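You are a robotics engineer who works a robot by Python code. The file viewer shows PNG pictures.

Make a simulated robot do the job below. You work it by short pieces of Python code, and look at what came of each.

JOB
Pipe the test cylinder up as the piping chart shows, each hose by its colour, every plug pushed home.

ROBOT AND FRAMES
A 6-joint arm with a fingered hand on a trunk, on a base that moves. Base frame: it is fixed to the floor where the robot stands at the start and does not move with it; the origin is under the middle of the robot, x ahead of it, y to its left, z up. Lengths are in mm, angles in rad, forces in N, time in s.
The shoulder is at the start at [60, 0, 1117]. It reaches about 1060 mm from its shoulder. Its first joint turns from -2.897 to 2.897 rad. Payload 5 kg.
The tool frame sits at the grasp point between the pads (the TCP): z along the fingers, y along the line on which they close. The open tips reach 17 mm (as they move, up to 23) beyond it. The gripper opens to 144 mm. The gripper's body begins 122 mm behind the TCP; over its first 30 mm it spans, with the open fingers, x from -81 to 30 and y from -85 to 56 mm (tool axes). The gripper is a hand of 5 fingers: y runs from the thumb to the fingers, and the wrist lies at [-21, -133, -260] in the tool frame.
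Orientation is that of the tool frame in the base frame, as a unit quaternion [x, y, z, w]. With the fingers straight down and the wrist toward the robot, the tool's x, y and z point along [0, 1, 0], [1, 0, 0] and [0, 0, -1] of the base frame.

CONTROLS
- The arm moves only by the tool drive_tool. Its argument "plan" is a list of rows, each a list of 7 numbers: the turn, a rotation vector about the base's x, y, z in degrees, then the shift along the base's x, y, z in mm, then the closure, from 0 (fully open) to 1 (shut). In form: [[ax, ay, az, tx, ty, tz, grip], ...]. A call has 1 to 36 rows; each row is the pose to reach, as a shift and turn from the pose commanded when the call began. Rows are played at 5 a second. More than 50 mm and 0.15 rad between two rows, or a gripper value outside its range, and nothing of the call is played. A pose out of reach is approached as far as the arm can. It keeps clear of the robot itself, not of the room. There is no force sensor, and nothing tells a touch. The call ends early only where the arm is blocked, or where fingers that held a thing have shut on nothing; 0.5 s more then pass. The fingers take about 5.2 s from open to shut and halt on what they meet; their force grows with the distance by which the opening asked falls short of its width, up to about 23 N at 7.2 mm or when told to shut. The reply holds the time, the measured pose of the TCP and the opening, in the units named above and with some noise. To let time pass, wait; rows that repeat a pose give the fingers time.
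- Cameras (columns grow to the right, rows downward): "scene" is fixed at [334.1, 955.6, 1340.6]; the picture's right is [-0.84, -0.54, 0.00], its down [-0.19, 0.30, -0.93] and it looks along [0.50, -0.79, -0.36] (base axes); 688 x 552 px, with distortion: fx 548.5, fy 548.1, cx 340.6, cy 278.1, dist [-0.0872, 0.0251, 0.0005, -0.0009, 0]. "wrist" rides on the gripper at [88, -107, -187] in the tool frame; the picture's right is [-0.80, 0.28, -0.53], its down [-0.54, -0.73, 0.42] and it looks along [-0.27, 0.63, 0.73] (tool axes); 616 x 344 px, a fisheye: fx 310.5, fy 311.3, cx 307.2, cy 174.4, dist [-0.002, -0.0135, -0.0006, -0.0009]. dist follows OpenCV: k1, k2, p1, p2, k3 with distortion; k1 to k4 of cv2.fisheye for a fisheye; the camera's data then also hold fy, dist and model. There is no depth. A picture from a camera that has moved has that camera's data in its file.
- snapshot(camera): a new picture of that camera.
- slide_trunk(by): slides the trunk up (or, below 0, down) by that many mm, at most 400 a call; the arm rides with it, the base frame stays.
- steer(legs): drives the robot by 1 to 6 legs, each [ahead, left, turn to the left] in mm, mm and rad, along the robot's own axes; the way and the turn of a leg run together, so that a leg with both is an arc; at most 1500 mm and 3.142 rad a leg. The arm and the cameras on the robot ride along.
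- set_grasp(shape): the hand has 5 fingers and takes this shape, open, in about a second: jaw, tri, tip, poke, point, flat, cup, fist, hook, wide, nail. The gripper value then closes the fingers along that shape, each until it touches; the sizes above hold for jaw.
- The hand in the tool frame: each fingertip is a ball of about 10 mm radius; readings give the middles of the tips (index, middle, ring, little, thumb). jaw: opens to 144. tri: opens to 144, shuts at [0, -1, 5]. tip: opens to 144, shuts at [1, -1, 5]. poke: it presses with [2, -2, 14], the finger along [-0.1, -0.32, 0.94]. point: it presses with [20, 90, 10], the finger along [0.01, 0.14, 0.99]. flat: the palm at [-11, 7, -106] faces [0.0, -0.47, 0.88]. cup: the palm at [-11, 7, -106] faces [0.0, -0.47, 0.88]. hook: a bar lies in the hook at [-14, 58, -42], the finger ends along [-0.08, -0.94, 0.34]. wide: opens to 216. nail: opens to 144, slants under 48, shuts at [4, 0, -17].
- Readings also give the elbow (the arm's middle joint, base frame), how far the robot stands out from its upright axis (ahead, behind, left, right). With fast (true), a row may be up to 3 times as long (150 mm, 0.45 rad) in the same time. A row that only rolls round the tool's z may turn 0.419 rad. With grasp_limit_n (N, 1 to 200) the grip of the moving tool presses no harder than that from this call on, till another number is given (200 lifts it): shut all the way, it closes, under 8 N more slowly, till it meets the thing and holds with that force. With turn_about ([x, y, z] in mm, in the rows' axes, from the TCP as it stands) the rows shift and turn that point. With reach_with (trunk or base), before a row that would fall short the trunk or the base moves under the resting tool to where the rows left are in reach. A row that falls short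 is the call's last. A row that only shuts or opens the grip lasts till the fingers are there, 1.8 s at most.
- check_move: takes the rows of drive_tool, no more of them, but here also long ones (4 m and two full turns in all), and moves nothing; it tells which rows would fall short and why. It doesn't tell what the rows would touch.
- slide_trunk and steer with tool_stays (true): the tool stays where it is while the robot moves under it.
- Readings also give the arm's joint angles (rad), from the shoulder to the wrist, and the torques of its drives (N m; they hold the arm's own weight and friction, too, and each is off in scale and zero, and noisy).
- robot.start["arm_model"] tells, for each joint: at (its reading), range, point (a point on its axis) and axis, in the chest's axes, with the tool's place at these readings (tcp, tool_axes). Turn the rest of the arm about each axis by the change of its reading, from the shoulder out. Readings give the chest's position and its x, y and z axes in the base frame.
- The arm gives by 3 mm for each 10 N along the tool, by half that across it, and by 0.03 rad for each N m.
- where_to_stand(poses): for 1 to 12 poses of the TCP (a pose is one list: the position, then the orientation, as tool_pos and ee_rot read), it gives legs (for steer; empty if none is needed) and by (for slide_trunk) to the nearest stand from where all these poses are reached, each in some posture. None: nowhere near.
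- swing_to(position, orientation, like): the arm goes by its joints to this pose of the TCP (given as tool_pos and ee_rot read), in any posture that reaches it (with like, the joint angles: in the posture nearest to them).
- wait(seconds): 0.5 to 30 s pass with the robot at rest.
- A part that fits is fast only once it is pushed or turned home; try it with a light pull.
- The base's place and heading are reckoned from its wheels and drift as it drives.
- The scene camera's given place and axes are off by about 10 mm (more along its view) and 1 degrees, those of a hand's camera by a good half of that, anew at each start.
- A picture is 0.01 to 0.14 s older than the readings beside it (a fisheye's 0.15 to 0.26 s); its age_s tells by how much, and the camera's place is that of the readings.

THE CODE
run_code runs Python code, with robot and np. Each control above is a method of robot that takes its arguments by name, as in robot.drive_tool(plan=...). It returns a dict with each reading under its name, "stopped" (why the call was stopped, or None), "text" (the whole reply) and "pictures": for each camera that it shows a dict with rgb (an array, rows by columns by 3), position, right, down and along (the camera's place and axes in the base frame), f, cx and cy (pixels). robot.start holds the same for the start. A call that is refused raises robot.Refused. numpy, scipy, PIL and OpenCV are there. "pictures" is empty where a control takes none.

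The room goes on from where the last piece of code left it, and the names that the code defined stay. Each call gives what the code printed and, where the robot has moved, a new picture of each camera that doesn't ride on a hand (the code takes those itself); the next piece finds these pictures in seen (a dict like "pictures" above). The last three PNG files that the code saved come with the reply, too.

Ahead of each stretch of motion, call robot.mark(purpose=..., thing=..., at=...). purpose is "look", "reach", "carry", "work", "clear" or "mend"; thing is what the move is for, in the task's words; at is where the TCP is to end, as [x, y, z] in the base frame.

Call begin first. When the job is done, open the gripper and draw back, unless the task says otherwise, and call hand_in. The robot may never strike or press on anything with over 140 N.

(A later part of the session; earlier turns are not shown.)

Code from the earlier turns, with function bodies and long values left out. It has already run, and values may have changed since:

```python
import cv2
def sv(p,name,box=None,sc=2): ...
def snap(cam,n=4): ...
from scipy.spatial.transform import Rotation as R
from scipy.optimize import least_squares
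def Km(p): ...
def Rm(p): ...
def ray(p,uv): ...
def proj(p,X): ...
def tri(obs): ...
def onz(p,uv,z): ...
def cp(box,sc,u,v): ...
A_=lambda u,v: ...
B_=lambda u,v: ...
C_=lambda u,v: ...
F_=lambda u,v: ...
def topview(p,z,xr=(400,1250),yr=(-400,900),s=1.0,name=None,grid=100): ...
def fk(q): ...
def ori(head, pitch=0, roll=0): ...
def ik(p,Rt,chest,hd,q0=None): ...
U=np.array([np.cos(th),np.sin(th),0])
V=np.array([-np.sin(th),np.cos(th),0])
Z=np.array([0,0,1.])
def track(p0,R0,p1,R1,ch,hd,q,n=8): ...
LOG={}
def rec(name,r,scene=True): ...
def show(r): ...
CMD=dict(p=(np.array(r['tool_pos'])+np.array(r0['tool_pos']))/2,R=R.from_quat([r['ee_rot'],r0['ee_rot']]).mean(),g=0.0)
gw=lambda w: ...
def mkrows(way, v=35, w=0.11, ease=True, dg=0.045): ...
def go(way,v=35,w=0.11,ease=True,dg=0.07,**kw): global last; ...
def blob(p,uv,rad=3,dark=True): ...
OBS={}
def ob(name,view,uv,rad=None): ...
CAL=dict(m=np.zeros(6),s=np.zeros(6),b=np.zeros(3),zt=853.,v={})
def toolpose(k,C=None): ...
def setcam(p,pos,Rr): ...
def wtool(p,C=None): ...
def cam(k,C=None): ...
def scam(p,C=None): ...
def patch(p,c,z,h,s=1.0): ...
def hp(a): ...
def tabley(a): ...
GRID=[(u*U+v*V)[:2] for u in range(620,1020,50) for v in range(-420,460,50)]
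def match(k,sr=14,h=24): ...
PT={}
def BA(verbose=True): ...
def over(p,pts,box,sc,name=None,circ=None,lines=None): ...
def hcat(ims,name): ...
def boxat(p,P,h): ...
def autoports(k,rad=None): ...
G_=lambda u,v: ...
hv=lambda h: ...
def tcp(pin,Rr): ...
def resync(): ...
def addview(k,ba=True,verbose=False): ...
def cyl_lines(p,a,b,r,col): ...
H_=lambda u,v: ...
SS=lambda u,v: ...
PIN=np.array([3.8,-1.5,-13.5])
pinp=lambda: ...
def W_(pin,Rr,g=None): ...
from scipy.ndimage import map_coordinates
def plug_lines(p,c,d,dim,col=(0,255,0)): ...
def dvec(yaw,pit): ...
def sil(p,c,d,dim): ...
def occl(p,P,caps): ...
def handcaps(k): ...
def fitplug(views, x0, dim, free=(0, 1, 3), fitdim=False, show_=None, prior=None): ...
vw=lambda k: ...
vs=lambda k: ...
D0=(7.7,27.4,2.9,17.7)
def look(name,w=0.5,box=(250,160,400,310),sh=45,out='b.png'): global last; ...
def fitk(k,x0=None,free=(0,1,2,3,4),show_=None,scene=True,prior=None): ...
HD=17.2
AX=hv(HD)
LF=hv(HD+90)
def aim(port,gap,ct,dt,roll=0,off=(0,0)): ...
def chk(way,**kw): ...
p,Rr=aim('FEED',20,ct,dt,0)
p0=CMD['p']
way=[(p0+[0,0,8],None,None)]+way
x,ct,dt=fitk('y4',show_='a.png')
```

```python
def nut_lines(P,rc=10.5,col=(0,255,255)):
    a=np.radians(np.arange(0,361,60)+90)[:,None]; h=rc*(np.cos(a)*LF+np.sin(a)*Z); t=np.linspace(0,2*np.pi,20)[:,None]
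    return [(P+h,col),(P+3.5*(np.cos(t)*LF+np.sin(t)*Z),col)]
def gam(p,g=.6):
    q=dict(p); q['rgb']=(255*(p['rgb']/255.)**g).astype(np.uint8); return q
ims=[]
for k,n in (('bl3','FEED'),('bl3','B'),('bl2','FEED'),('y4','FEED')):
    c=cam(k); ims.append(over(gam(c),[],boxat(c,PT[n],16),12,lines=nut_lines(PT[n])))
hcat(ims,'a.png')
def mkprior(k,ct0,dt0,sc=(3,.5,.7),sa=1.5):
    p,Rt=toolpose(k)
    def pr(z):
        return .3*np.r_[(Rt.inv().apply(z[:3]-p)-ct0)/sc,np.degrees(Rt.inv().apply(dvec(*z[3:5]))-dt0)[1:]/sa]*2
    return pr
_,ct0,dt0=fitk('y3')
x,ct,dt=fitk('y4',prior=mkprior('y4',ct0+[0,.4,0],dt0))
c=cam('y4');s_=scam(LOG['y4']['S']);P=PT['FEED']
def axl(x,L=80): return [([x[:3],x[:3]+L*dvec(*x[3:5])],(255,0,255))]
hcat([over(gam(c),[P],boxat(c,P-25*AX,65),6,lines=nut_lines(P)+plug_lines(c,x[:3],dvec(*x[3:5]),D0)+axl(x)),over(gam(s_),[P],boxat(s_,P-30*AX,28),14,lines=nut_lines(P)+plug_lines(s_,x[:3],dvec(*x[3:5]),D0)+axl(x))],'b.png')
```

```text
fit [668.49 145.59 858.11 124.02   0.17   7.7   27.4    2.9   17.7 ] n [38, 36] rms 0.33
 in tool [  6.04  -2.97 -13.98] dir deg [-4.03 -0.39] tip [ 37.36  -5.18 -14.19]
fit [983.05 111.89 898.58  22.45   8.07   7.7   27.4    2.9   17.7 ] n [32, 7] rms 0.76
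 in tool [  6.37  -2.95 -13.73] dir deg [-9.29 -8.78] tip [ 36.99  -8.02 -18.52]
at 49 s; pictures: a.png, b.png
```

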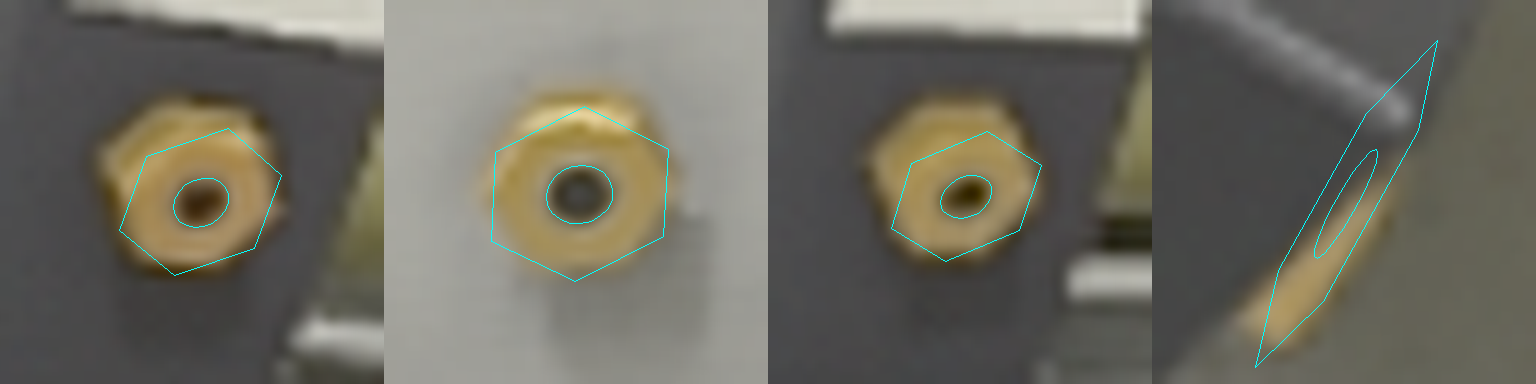

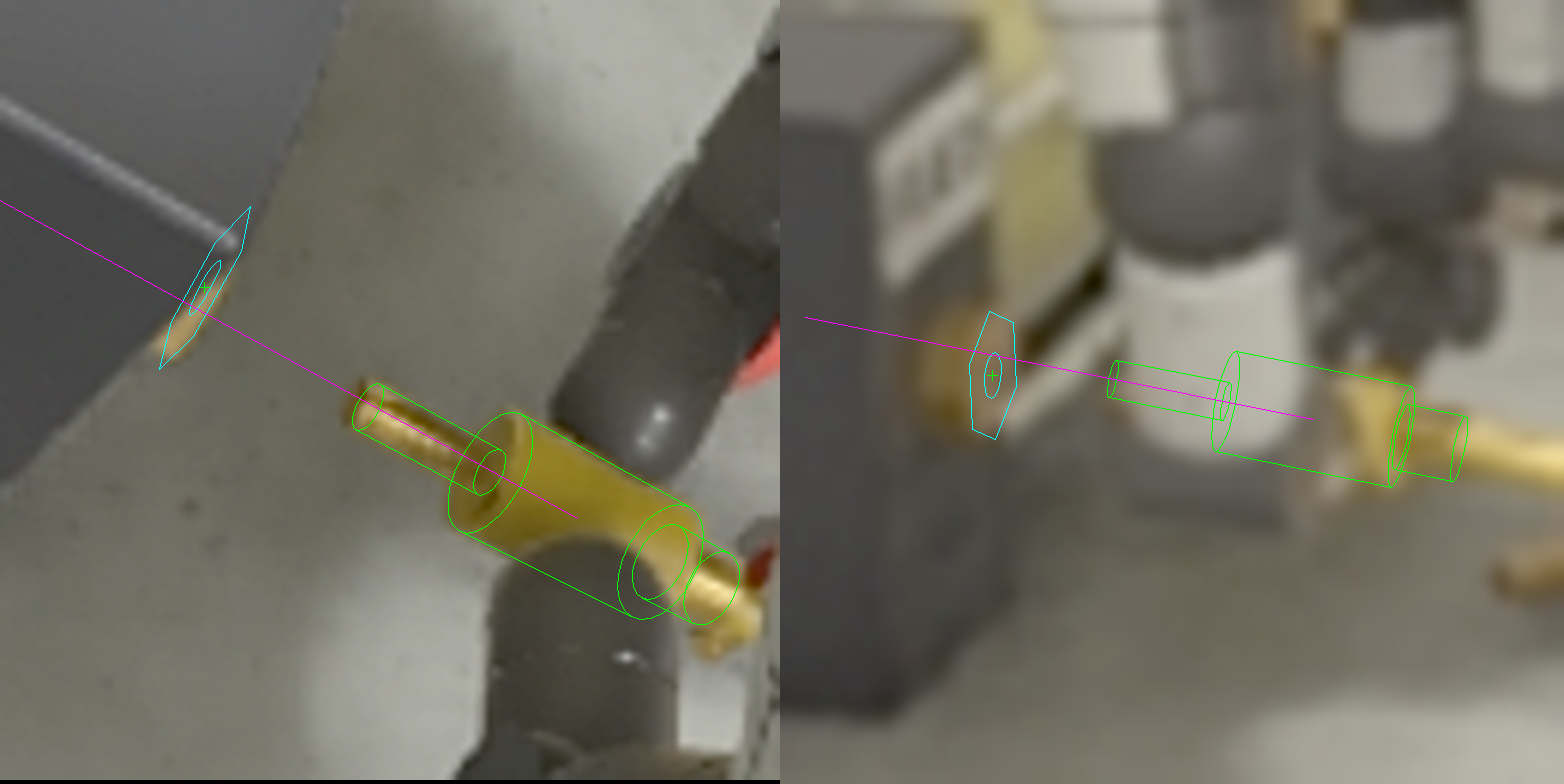

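```python
def nut_lines(P,rc=11,col=(0,255,255)):
    a=np.radians(np.arange(0,361,60))[:,None]; h=rc*(np.cos(a)*LF+np.sin(a)*Z); t=np.linspace(0,2*np.pi,20)[:,None]
    return [(P+h,col),(P+3.5*(np.cos(t)*LF+np.sin(t)*Z),col)]
HM=np.zeros((344,616),np.uint8); cv2.fillPoly(HM,[np.array([(262,200),(295,200),(303,180),(340,125),(385,85),(420,85),(616,195),(616,344),(330,344),(272,305),(282,238),(262,218)])],1)
def hp(a):
    g=np.log(np.clip(a.mean(2),1,None)); return cv2.GaussianBlur(g,(0,0),1.2)-cv2.GaussianBlur(g,(0,0),4)
GRID+= [(u*U+v*V)[:2] for u in range(645,1180,50) for v in range(-495,460,50)]
def free_(k,p,c,h):
    if k=='S': return True
    uv=proj(p,np.array([[c[0]+a*h,c[1]+b*h,CAL['zt']] for a in(-1,0,1) for b in(-1,0,1)])).astype(int)
    return not HM[np.clip(uv[:,1],0,343),np.clip(uv[:,0],0,615)].any()
def tabley(a):
    g=a.mean(2); y=(a[...,1]-a[...,2])/(g+1); y=cv2.GaussianBlur(y,(0,0),2)
    return g.min()>22 and g.max()<190 and (a.max(2)-a.min(2)).max()<48 and y.min()>-.04 and np.abs(hp(a)).std()<.02
def match(k,refs=None,sr=6,h=20,thr=.6):
    p=cam(k);n=0
    for i,c in enumerate(GRID):
        nm='g%d'%i; c0=PT[nm][:2] if nm in PT else c
        if nm not in PT and nm in OBS:
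            v=list(OBS[nm])[0]; c0=onz(cam(v),OBS[nm][v],CAL['zt'])[:2]
        dv=np.r_[c0,CAL['zt']]-p['position']
        if -dv[2]/np.linalg.norm(dv)<.45: continue
        a=patch(p,c0,CAL['zt'],h+sr)
        if a is None or not free_(k,p,c0,h) or not tabley(a[sr:-sr,sr:-sr]): continue
        if nm not in OBS: OBS[nm]={k:proj(p,np.r_[c0,CAL['zt']])}; continue
        g=hp(a);best=None
        for v in OBS[nm]:
            if v==k: continue
            q=cam(v); b=patch(q,onz(q,OBS[nm][v],CAL['zt'])[:2],CAL['zt'],h+4)
            if b is None: continue
            m=cv2.matchTemplate(g,hp(b)[4:-4,4:-4],cv2.TM_CCOEFF_NORMED)
            if best is None or m.max()>best.max(): best=m
        if best is None: continue
        m=best;a0,b0=np.unravel_index(m.argmax(),m.shape)
        if m.max()<thr or min(a0,b0)==0 or max(a0,b0)==2*sr: continue
        sub=lambda l,c_,r_:.5*(l-r_)/(l-2*c_+r_)
        OBS[nm][k]=proj(p,np.r_[c0+[a0-sr+sub(*m[a0-1:a0+2,b0]),b0-sr+sub(*m[a0,b0-1:b0+2])],CAL['zt']]); n+=1
    return n
for k in ('0','tr','bl2','bl3','bl6','y1','y4'): print(k,match(k))
BA()
topview(gam(cam('y4')),CAL['zt'],(850,1250),(-150,350),1.6,'a.png'); topview(cam('0'),CAL['zt'],(850,1250),(-150,350),1.6,'c.png')
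def showal(k,ct,dt,port,name='b.png'):
    p,Rt=toolpose(k); cw=p+Rt.apply(ct); dw=Rt.apply(dt); c=cam(k);s_=scam(LOG[k]['S']);P=PT[port]; al=[([cw,cw+80*dw],(255,0,255))]
    hcat([over(gam(c),[P],boxat(c,P-20*AX,65),6,lines=nut_lines(P)+plug_lines(c,cw,dw,D0)+al),over(gam(s_),[P],boxat(s_,P-28*AX,28),14,lines=nut_lines(P)+plug_lines(s_,cw,dw,D0))],name)
    e=cw+31.4*dw-P; print('tip-port: along %.1f left %.1f up %.1f; yaw %.1f pitch %.1f'%(e@AX,e@LF,e[2],np.degrees(dw@LF),np.degrees(dw[2]))); return e
showal('y4',ct0,dt0,'FEED')
```

```text
0 66
tr 94
bl2 79
bl3 69
bl6 60
y1 47
y4 10
m [-3.72 -4.48 -6.61  1.92 -5.92 -2.11] [0.41 0.49 0.53 0.7  0.67 1.86] 
s [-4.63 12.64 -9.79 -5.46 -2.15 -6.53] b [-0.07  0.53  8.35] zt 849.7576102891821 0.4793507970125857
  0 133 rms 0.46 [-0.    0.    0.13  0.85 -1.4   0.14]
  S 78 rms 0.37 None
  bl1 36 rms 0.35 [ 0.24 -0.33  0.13  0.5  -1.14  0.95]
  bl11 31 rms 0.31 [-0.54  1.5   0.18  0.53 -0.59 -0.19]
  bl2 89 rms 0.51 [ 0.31 -0.25 -0.25  0.56 -0.43  0.55]
  bl3 80 rms 0.25 [ 0.92 -0.07 -0.6   1.63 -0.5  -0.17]
  bl6 62 rms 0.29 [-0.48  0.82  0.35 -0.47  0.53 -0.04]
  st 70 rms 0.33 [-0.37 -0.35  0.13 -1.68  0.78 -0.04]
  tr 116 rms 0.26 [ 0.1  -0.67  0.19 -0.64 -0.28  0.64]
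  y1 54 rms 0.26 [ 0.42 -0.05  0.05 -0.61 -1.17 -1.99]
  y4 10 rms 0.35 [-0.38  0.64 -0.52  0.71  0.64 -1.19]
AIR [876.56 630.67 899.56] uv 1025.6 337.9
P [929.05 460.85 899.72] uv 1024.6 160.2
EXH [943.38 414.94 899.59] uv 1024.5 112.1
A [957.64 369.36 899.61] uv 1024.4 64.3
B [971.75 323.52 899.67] uv 1024.1 16.3
FEED [1033.98  124.95  899.35] uv 1023.7 -191.8
BACK [1086.41  -46.11  899.76] uv 1022.3 -370.7
tip-port: along -21.4 left 2.9 up -0.8; yaw -0.1 pitch -0.3
at 49 s; pictures: a.png, c.png, b.png
```

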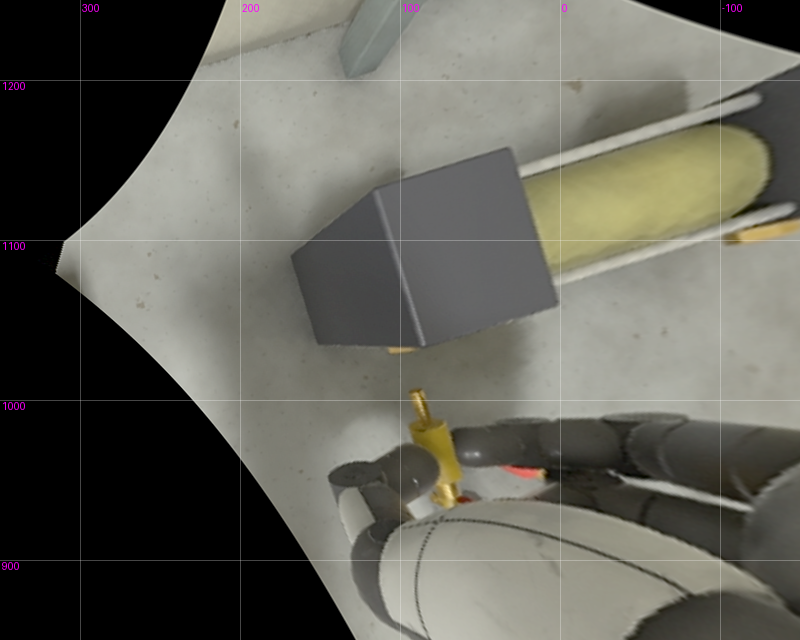

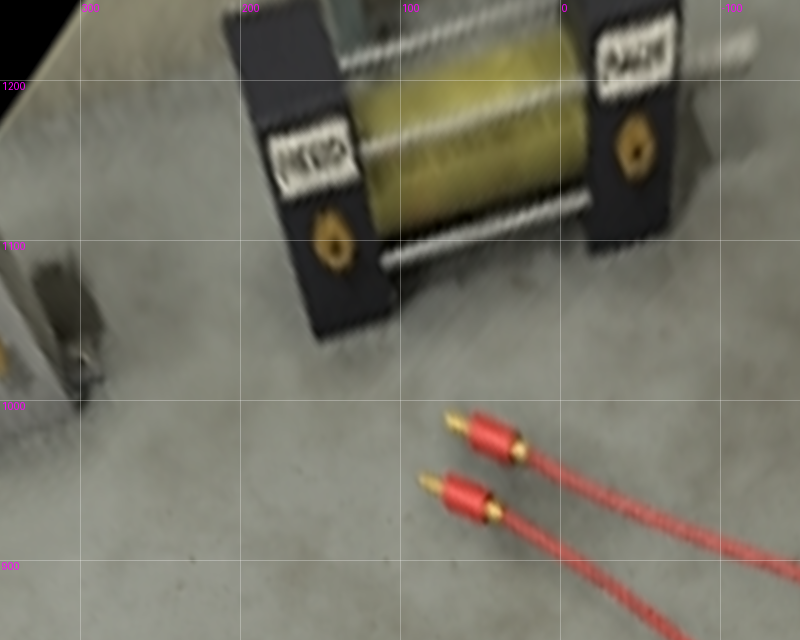

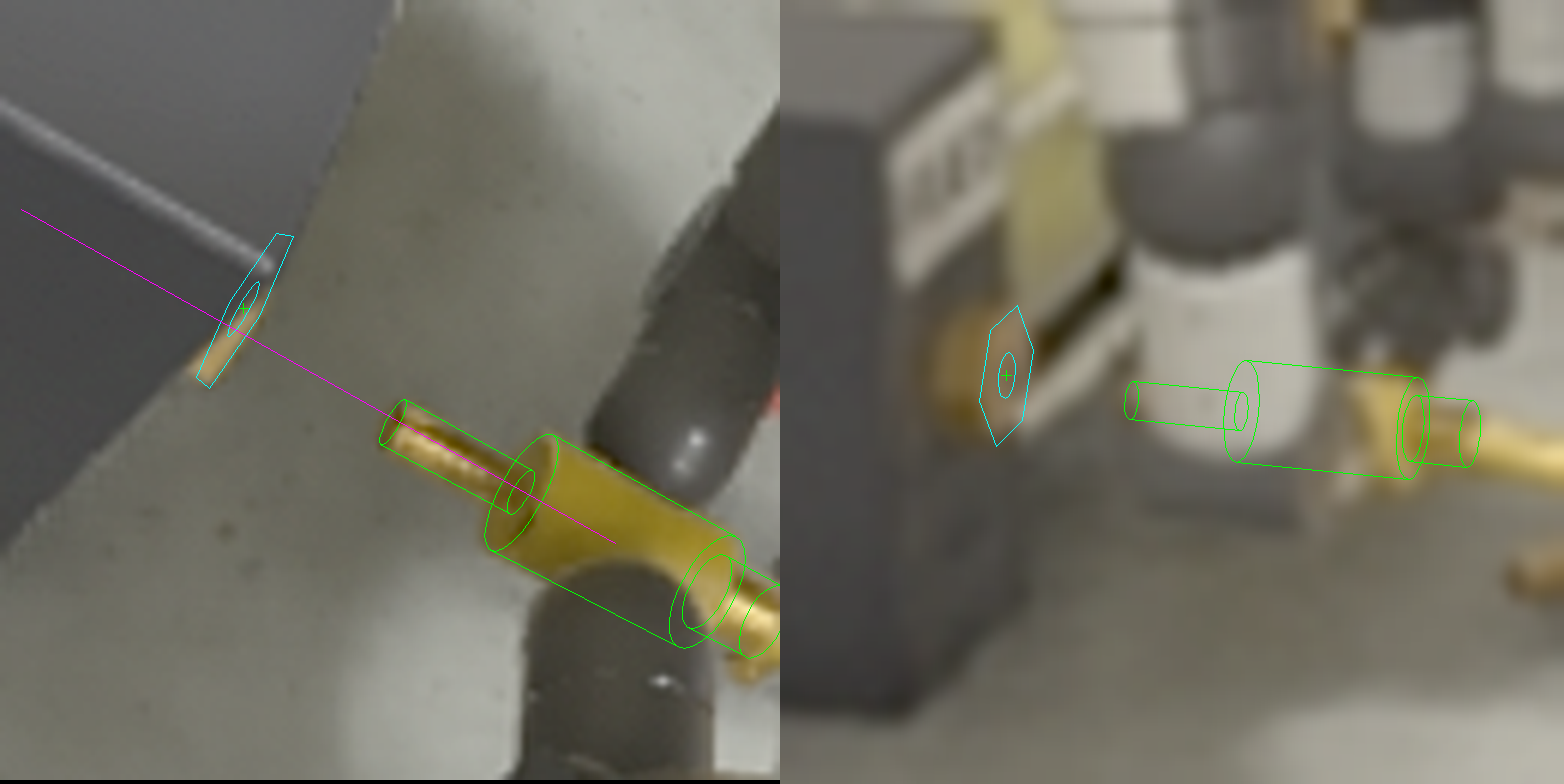

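```python
def locate(k,ref=None):
    # pose of one wrist view from bench speckles, map fixed
    n=match(k); names=[q for q in OBS if k in OBS[q] and len(OBS[q])>1]
    X=np.array([PT[q] if q in PT else onz(cam(list(OBS[q])[0]),list(OBS[q].values())[0],CAL['zt']) for q in names]); uv=np.array([OBS[q][k] for q in names])
    def f(e):
        CAL['v'][k]=e; return np.r_[((proj(cam(k),X)-uv)/.15).ravel(),e/[.7,.7,.7,2,2,2]]
    r=least_squares(f,np.zeros(6),loss='soft_l1',f_scale=2,diff_step=1e-3,x_scale=1); CAL['v'][k]=r.x; print('locate',n,r.x,round(np.sqrt(np.mean(r.fun**2)),2))
ct0=ct0+[0,.7,.8]
go([(CMD['p']+14*AX-2.2*LF+1.5*Z,None,None)],v=7.5)
look('y5',out=None); locate('y5'); e=showal('y5',ct0,dt0,'FEED')
```

```text
t 49.4 pos [991.0, 109.0, 887.8] q [0.993, 0.114, -0.006, 0.002] w 7.7 stop None
 tips [4.9, 11.9, -16.3] [3.1, -17.5, -17.4] j [0.286, 0.826, 0.0, 0.913, -1.127, 1.585, 1.038] tq [0.03, -37.13, 0.03, -16.2, -2.0, -1.0, 0.27] chest [188.4, 195.5, 966.8]
 rows 2 err [-2.02  0.67  0.95] [-0.18  0.2  -0.  ]
t 50.0 pos [990.9, 109.0, 887.8] q [0.993, 0.114, -0.006, 0.002] w 7.8 stop None
 tips [4.9, 11.9, -16.3] [3.7, -18.2, -17.7] j [0.286, 0.824, 0.0, 0.916, -1.127, 1.581, 1.042] tq [0.16, -37.31, 0.66, -16.78, -2.2, -1.0, 0.19] chest [188.4, 195.5, 966.8]
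pinch at [994.41 111.39 901.25] cmd [996.49 110.69 900.32]
locate 11 [ 0.31 -0.22 -1.15 -0.97  2.39 -3.07] 2.39
tip-port: along -7.9 left -1.1 up 0.1; yaw -0.2 pitch -0.4
at 50 s; pictures: scene, b.png
```

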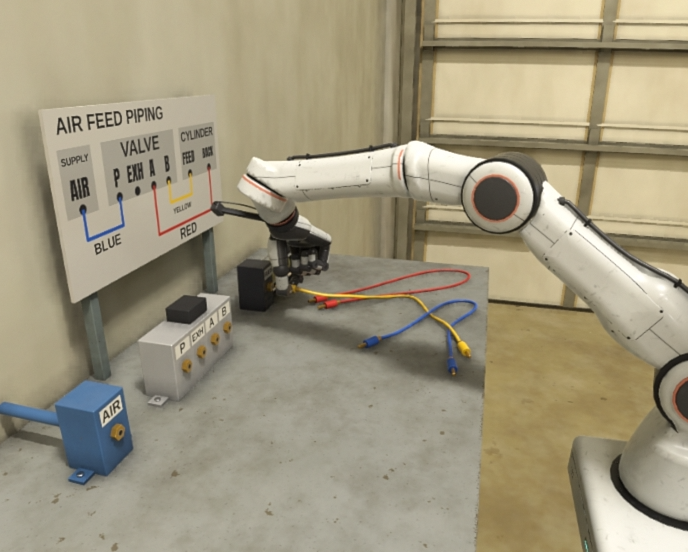

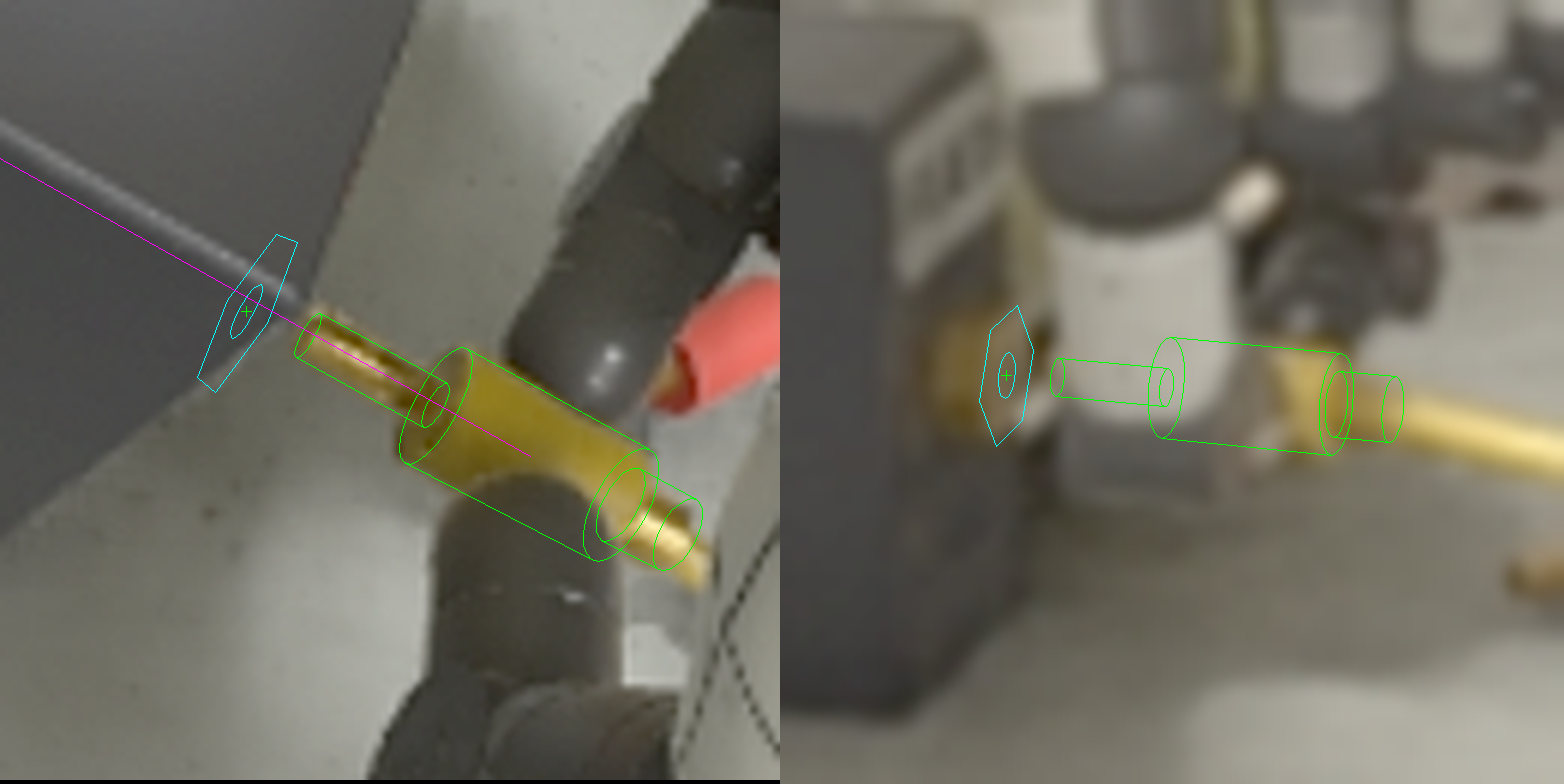

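```python
robot.mark(purpose='work',thing='yellow hose plug, pushed home in FEED',at=[float(v) for v in (CMD['p']+26*AX).round()])
go([(CMD['p']+5*AX+.7*LF,None,None),(CMD['p']+16*AX+.7*LF,None,None)],v=4.1,ease=False)
look('y6',out=None); locate('y6'); e=showal('y6',ct0,dt0,'FEED')
```

```text
t 51.2 pos [1006.3, 114.7, 888.3] q [0.993, 0.114, -0.007, 0.002] w 7.7 stop None
 tips [4.9, 11.9, -16.3] [2.8, -18.4, -18.4] j [0.281, 0.895, 0.0, 0.792, -1.143, 1.642, 0.99] tq [-1.26, -37.82, 0.86, -18.48, -2.07, -1.89, 0.35] chest [188.2, 195.4, 966.8]
 rows 4 err [-1.79  0.97  1.45] [-0.2   0.32 -0.  ]
t 51.7 pos [1006.5, 114.9, 888.2] q [0.993, 0.115, -0.006, 0.001] w 7.7 stop None
 tips [4.9, 11.9, -16.3] [2.8, -18.4, -18.4] j [0.279, 0.894, 0.0, 0.794, -1.143, 1.641, 0.991] tq [-1.49, -38.93, 0.96, -17.85, -2.09, -1.86, 0.34] chest [188.2, 195.4, 966.8]
pinch at [1010.02  117.27  901.65] cmd [1011.56  116.09  900.32]
locate 9 [-0.82 -1.06 -0.89 -0.75  2.23 -2.9 ] 4.62
tip-port: along 7.5 left -0.5 up 0.8; yaw -0.2 pitch -0.5
at 52 s; pictures: scene, b.png
```

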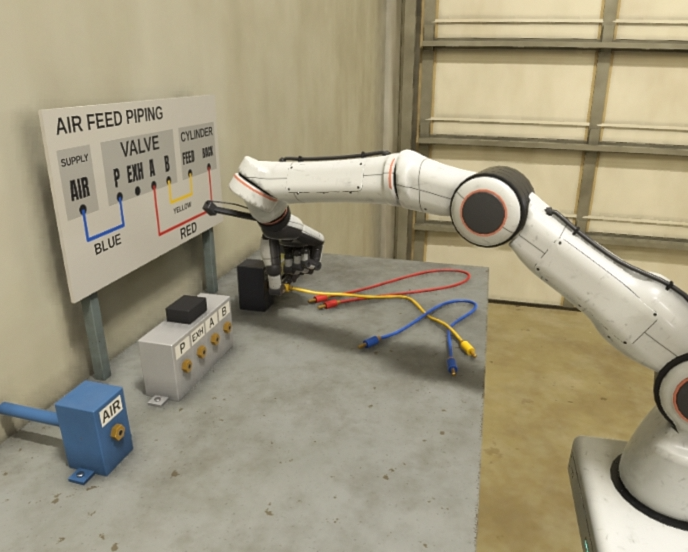

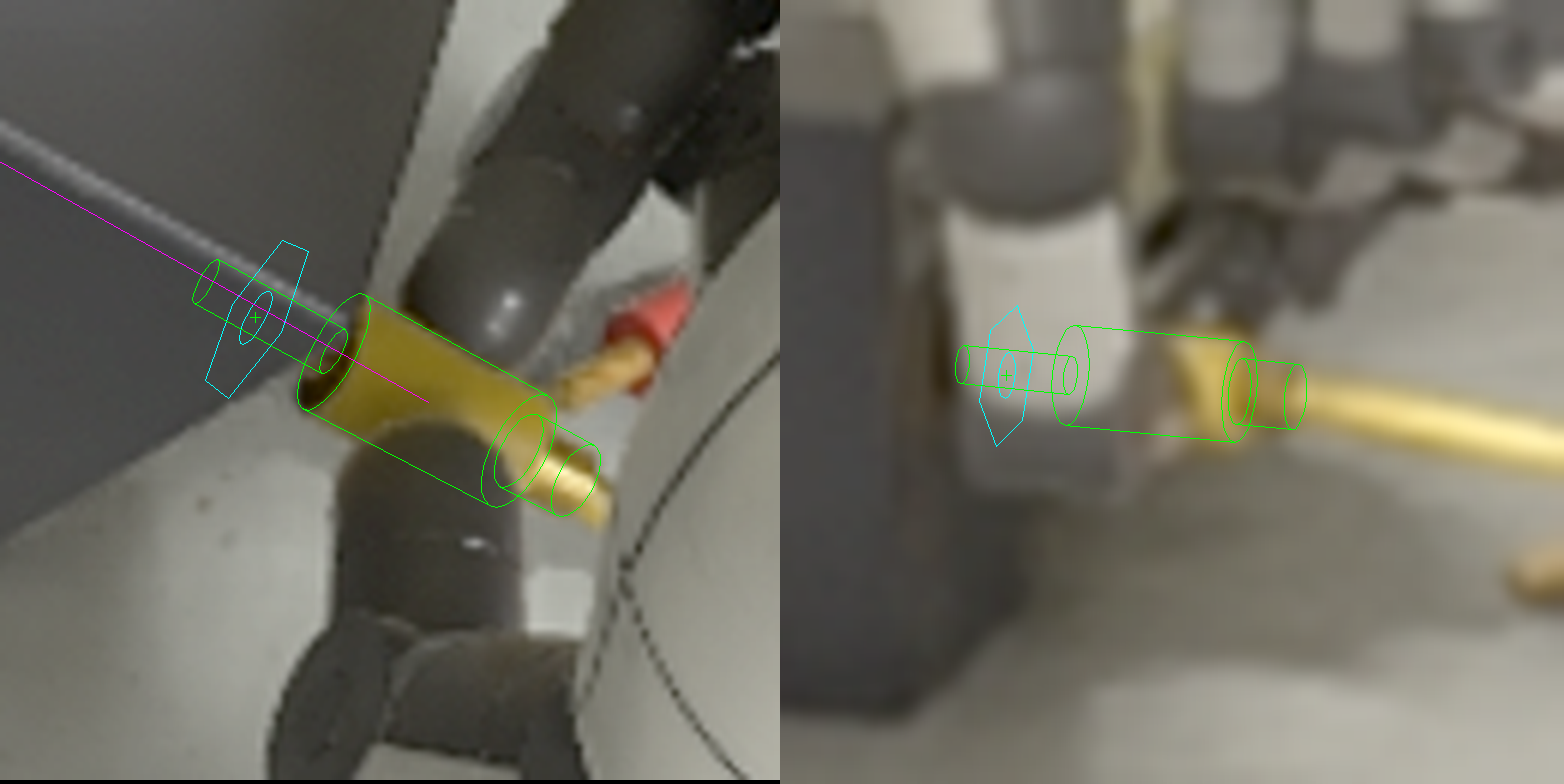

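```python
def force(r,r0):
    q=np.array(r['joint angles']); J=np.zeros((3,7)); f=lambda q:(lambda a:a[0]+a[1]@(PIN+[15,0,0]))(fk(q))
    for i in range(7):
        d=np.zeros(7);d[i]=1e-4;J[:,i]=(f(q+d)-f(q))/1e-4/1000
    J=R.from_euler('z',.3187).as_matrix()@J; w=1/np.array([.5,1.5,1e3,.7,.12,.12,.1])
    F=np.linalg.lstsq(J.T*w[:,None],(np.array(r['joint torques'])-r0['joint torques'])*w,rcond=None)[0]
    return np.array([F@AX,F@LF,F[2]])
def depth(r,ct,dt,port):
    e=np.array(r['tool_pos'])+R.from_quat(r['ee_rot']).apply(ct+31.4*dt)-PT[port]; return np.array([e@AX,e@LF,e[2]])
ref=LOG['y5']['r']; print(force(last,ref),depth(last,ct0,dt0,'FEED'))
r=go([(CMD['p']+10*AX-.5*Z,None,None)],v=3.4,ease=False,grasp_limit_n=200); print('F',force(r,ref),depth(r,ct0,dt0,'FEED'))
look('y7',out=None);  e=showal('y7',ct0,dt0,'FEED'); print('F',force(last,ref))
```

```text
[4.5  0.14 0.91] [8.51 0.39 1.79]
t 52.6 pos [1015.2, 116.2, 887.6] q [0.993, 0.114, -0.006, 0.0] w 7.3 stop None
 tips [4.9, 11.9, -16.3] [1.0, -18.5, -17.9] j [0.279, 0.942, 0.0, 0.714, -1.154, 1.674, 0.96] tq [-3.62, -37.1, 1.19, -18.8, -1.47, -3.56, 0.82] chest [186.9, 193.4, 968.2]
 rows 3 err [-2.45 -0.49  1.25] [ 0.04  0.23 -0.  ]
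F [15.35 -1.64 -2.65] [17.21 -1.04  1.21]
t 53.1 pos [1015.4, 116.3, 887.5] q [0.994, 0.114, -0.005, 0.0] w 7.4 stop None
 tips [4.9, 11.9, -16.3] [0.8, -17.7, -17.9] j [0.279, 0.941, 0.0, 0.717, -1.152, 1.67, 0.963] tq [-3.23, -38.41, 0.53, -18.97, -1.49, -3.61, 0.84] chest [186.9, 193.4, 968.1]
pinch at [1018.89  118.62  900.97] cmd [1021.12  119.04  899.82]
tip-port: along 17.4 left -1.0 up 1.2; yaw -0.1 pitch -0.1
F [15.36 -1.8  -2.39]
at 53 s; pictures: scene, b.png
```

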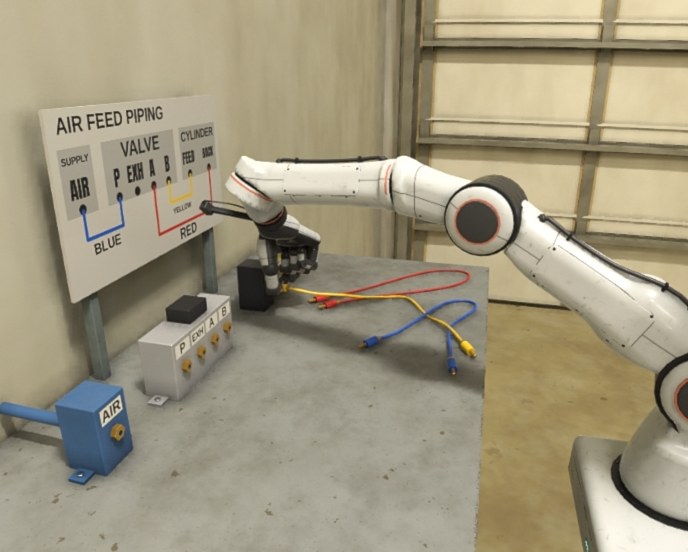

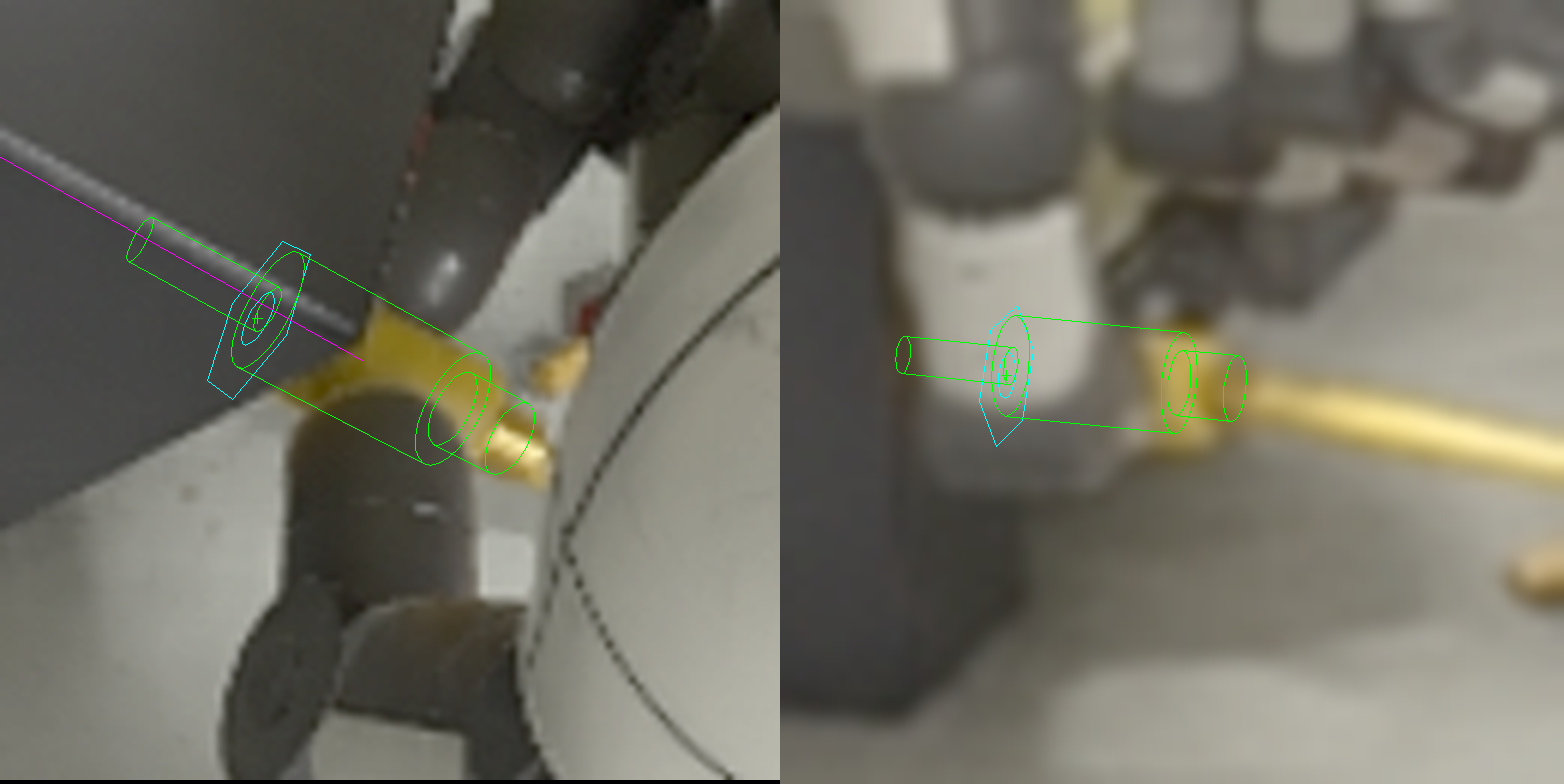

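```python
r=go([(CMD['p']+4*AX+.5*LF,None,None)],v=2.1,ease=False); print('F',force(r,ref),depth(r,ct0,dt0,'FEED'))
look('y8',out=None);  e=showal('y8',ct0,dt0,'FEED'); print('F',force(last,ref))
```

```text
t 53.8 pos [1018.5, 117.6, 887.1] q [0.994, 0.114, -0.004, 0.001] w 7.4 stop None
 tips [4.9, 11.9, -16.3] [0.8, -17.7, -17.9] j [0.276, 0.962, 0.0, 0.677, -1.159, 1.691, 0.946] tq [-3.68, -38.3, -0.17, -20.02, -1.46, -3.31, 0.76] chest [187.3, 193.4, 968.1]
 rows 2 err [-2.82 -0.75  0.75] [-0.04 -0.01 -0.02]
F [13.84 -0.43 -0.43] [20.73 -0.65  0.84]
t 54.3 pos [1018.4, 117.7, 887.1] q [0.994, 0.114, -0.003, 0.001] w 7.4 stop None
 tips [4.9, 11.9, -16.3] [0.8, -17.7, -17.9] j [0.278, 0.958, 0.0, 0.686, -1.154, 1.684, 0.951] tq [-2.9, -39.05, 0.58, -19.56, -1.69, -3.46, 0.7] chest [187.1, 193.5, 968.1]
pinch at [1021.85  120.03  900.58] cmd [1024.79  120.7   899.82]
tip-port: along 20.6 left -0.6 up 0.9; yaw -0.1 pitch 0.0
F [13.85 -1.54 -0.74]
at 54 s; pictures: scene, b.png
```

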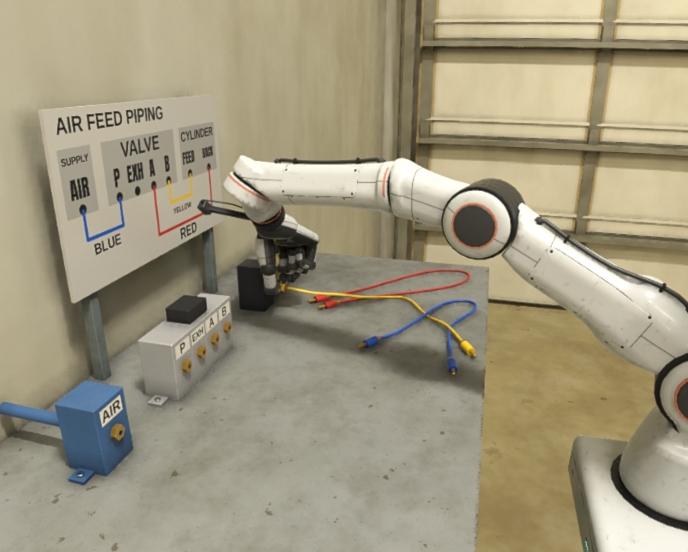

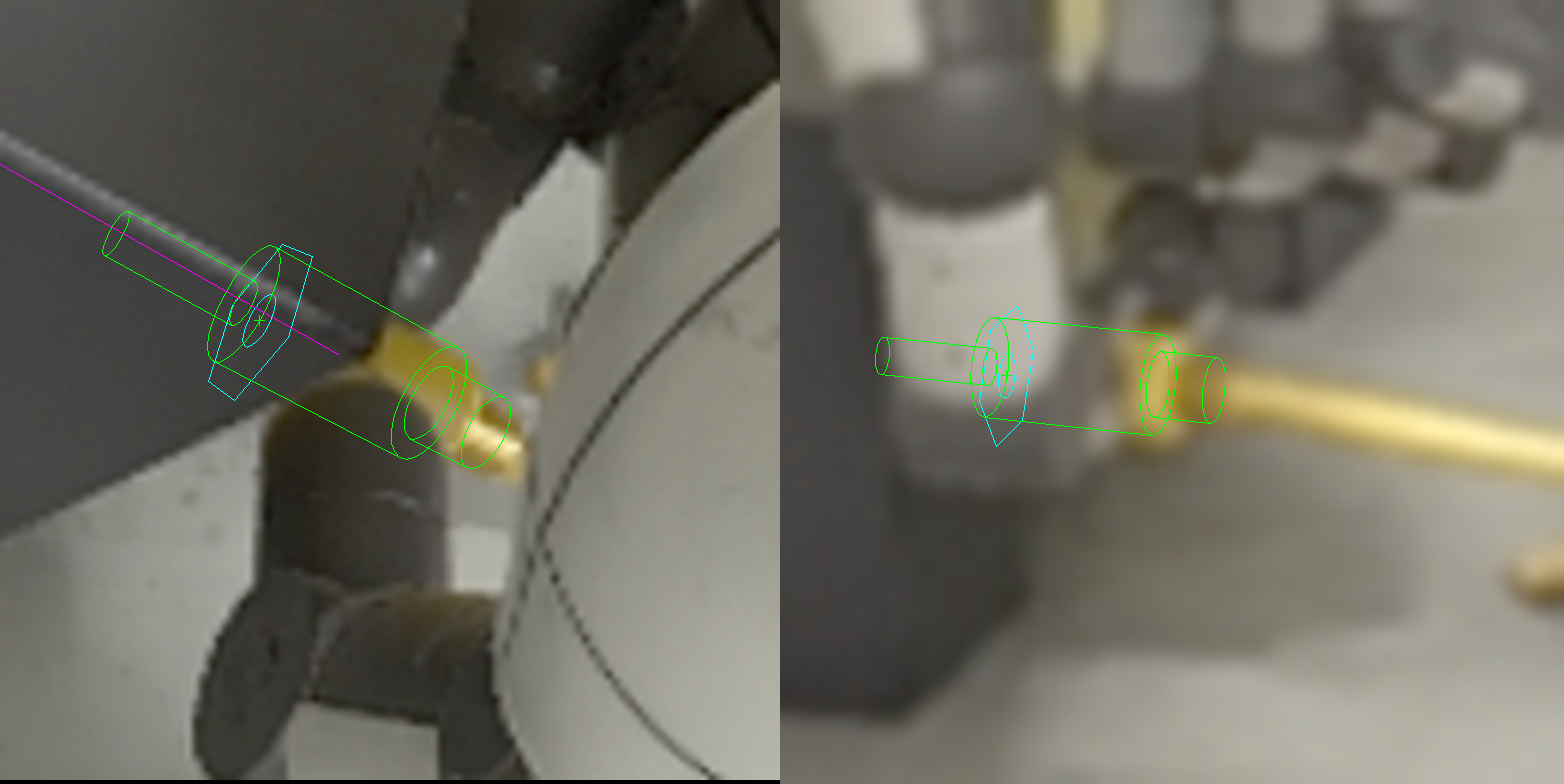

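```python
r=go([(CMD['p']+2.5*AX,None,None)],v=2.6,ease=False); print('F',force(r,ref),depth(r,ct0,dt0,'FEED'))
look('y9',w=0,out=None); e=showal('y9',ct0,dt0,'FEED','a.png')
r=go([(CMD['p']-8*AX,None,None)],v=4.1,ease=False); print('F',force(r,ref),depth(r,ct0,dt0,'FEED'))
look('y10',w=0,out=None);  e=showal('y10',ct0,dt0,'FEED')
```

```text
t 54.8 pos [1020.2, 117.7, 888.8] q [0.994, 0.113, -0.003, 0.001] w 7.4 stop None
 tips [4.9, 11.9, -16.3] [0.8, -17.7, -17.9] j [0.276, 0.972, 0.0, 0.66, -1.159, 1.696, 0.941] tq [-3.84, -37.97, 0.78, -20.85, -1.85, -4.35, 0.96] chest [186.6, 193.5, 968.2]
 rows 1 err [-3.51 -1.39  2.45] [-0.03 -0.13 -0.13]
F [18.5  -2.81 -0.3 ] [22.36 -1.13  2.61]
pinch at [1023.64  120.03  902.28] cmd [1027.18  121.44  899.82]
tip-port: along 22.4 left -1.1 up 2.6; yaw -0.2 pitch 0.1
t 55.5 pos [1017.7, 118.1, 886.8] q [0.993, 0.115, -0.004, 0.0] w 7.4 stop None
 tips [4.9, 11.9, -16.3] [1.6, -16.9, -18.0] j [0.276, 0.942, 0.0, 0.709, -1.152, 1.672, 0.962] tq [1.45, -36.46, 0.77, -14.53, -2.09, 0.49, -0.21] chest [189.5, 194.3, 967.4]
 rows 2 err [1.63 1.37 0.45] [0.07 0.   0.11]
F [-7.54  1.63 -0.84] [20.1   0.12  0.56]
pinch at [1021.14  120.45  900.27] cmd [1019.54  119.08  899.82]
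tip-port: along 20.1 left 0.1 up 0.6; yaw 0.1 pitch 0.0
at 56 s; pictures: scene, a.png, b.png
```

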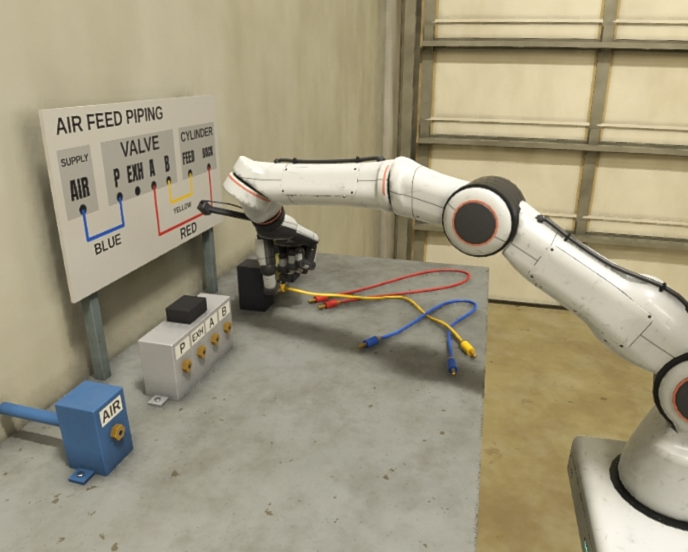

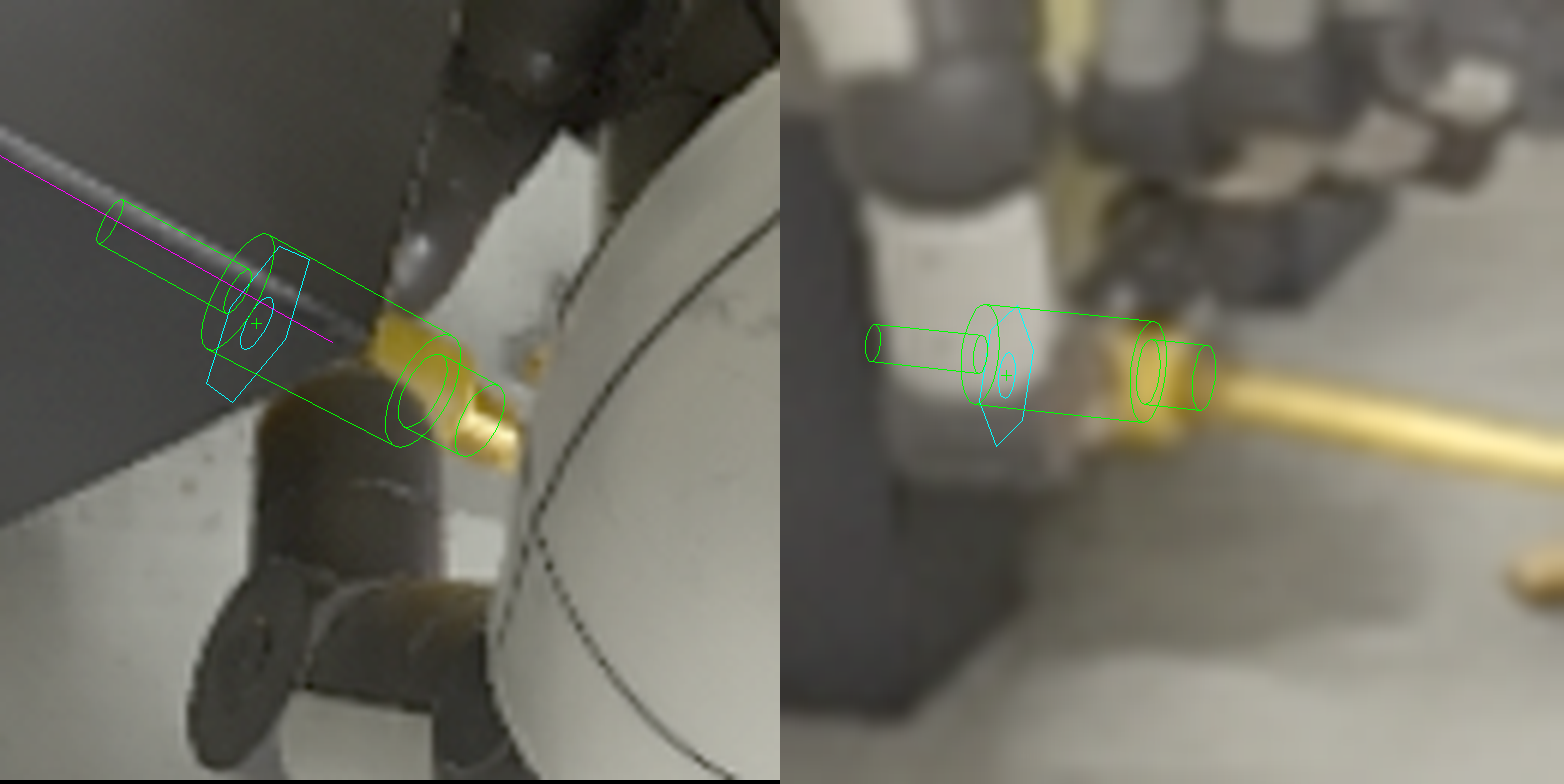

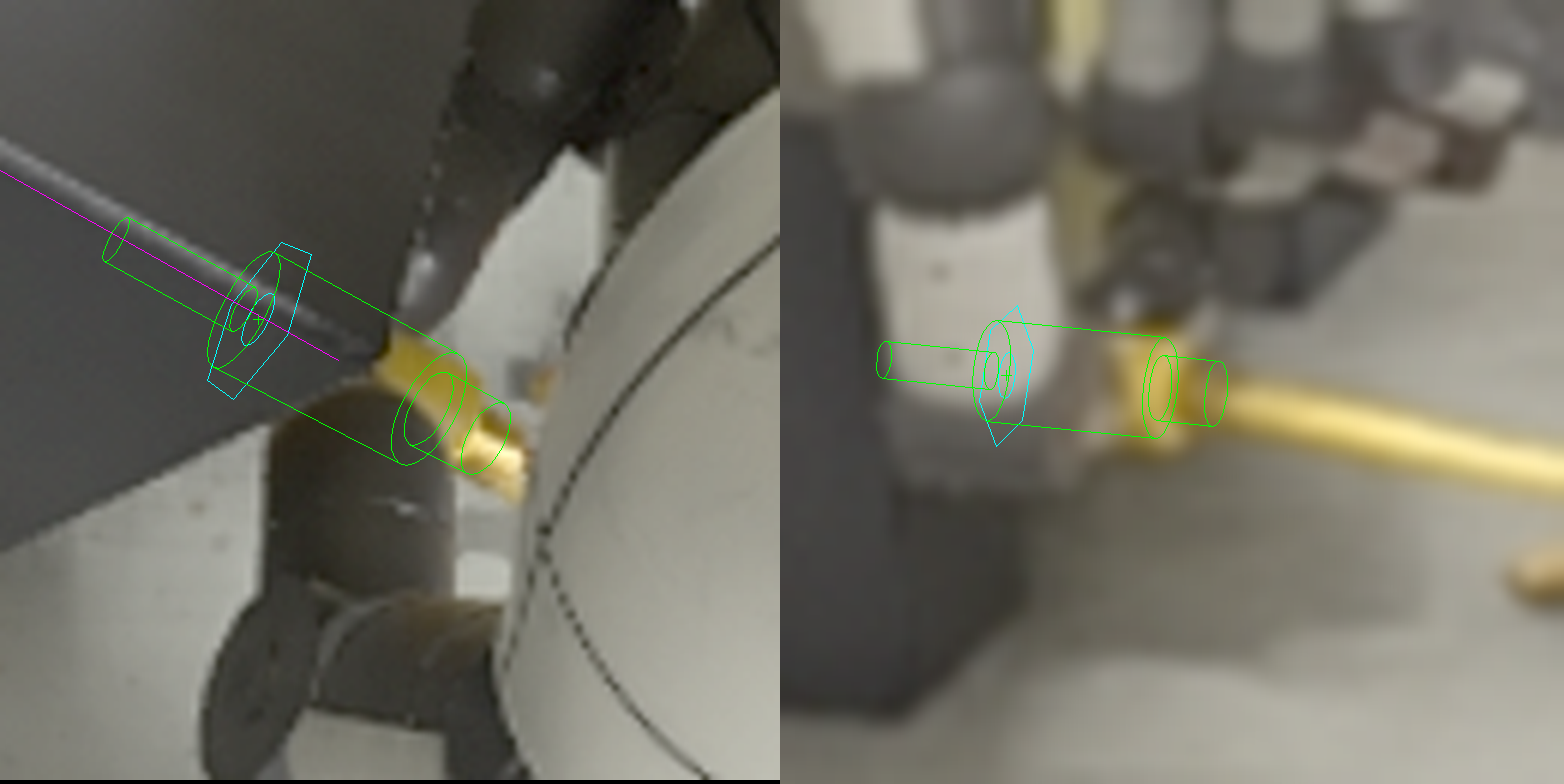

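```python
s_=scam(LOG['y10']['S'])
x=fitplug([(s_,[],1.)],[606,101,858,133,0],D0,free=(0,1,3))
robot.mark(purpose='clear',thing='yellow hose plug in FEED',at=[1000,113,930])
go([(CMD['p']+2*AX,None,gw(26))],dg=1,grasp_limit_n=20)
p=CMD['p']
robot.mark(purpose='reach',thing='yellow hose, second plug',at=[610,98,850])
way=[(p+22*Z-4*AX,None,None),([930,110,945],ori(40),None),([770,105,940],ori(100),None),W_([x[0],x[1],905],ori(131),gw(25))]
go(way,v=40,w=.12)
look('z1',out=None); sv(LOG['z1']['W'],'a.png',(200,170,500,344),5); sv(LOG['z1']['S'],'b.png',(230,230,500,390),6)
```

```text
fit [609.02  96.39 858.    88.44   0.     7.7   27.4    2.9   17.7 ] n [8] rms 0.45
t 56.2 pos [1018.1, 117.6, 886.7] q [0.993, 0.114, -0.004, 0.001] w 10.4 stop None
 tips [5.5, 14.5, -15.6] [1.8, -20.2, -18.2] j [0.276, 0.955, 0.0, 0.689, -1.157, 1.686, 0.949] tq [1.12, -37.01, 0.59, -15.15, -2.11, -1.09, 0.14] chest [189.1, 194.2, 969.5]
 rows 1 err [0.12 0.28 0.35] [-0.04 -0.01 -0.  ]
t 61.0 pos [612.1, 92.5, 892.6] q [0.416, 0.909, 0.002, 0.002] w 26.5 stop None
 tips [2.9, 24.0, -16.5] [2.9, -24.8, -18.3] j [0.997, -0.162, 0.0, 2.255, 0.41, 1.243, -2.122] tq [0.66, -12.5, 0.76, -16.25, 1.98, 1.33, 0.1] chest [188.0, 194.7, 966.9]
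 rows 21 err [-0.54 -2.    1.1 ] [ 0.11 -0.3  -0.18]
t 61.5 pos [612.1, 92.5, 892.8] q [0.415, 0.91, 0.001, 0.0] w 26.5 stop None
 tips [2.9, 24.0, -16.5] [2.9, -24.8, -18.3] j [0.995, -0.161, 0.0, 2.251, 0.405, 1.246, -2.117] tq [-0.22, -12.27, 1.17, -16.13, 1.99, 1.18, 0.17] chest [188.0, 194.7, 966.9]
pinch at [608.46  94.37 906.3 ] cmd [609.02  96.39 905.  ]
at 62 s; pictures: scene, a.png, b.png
```

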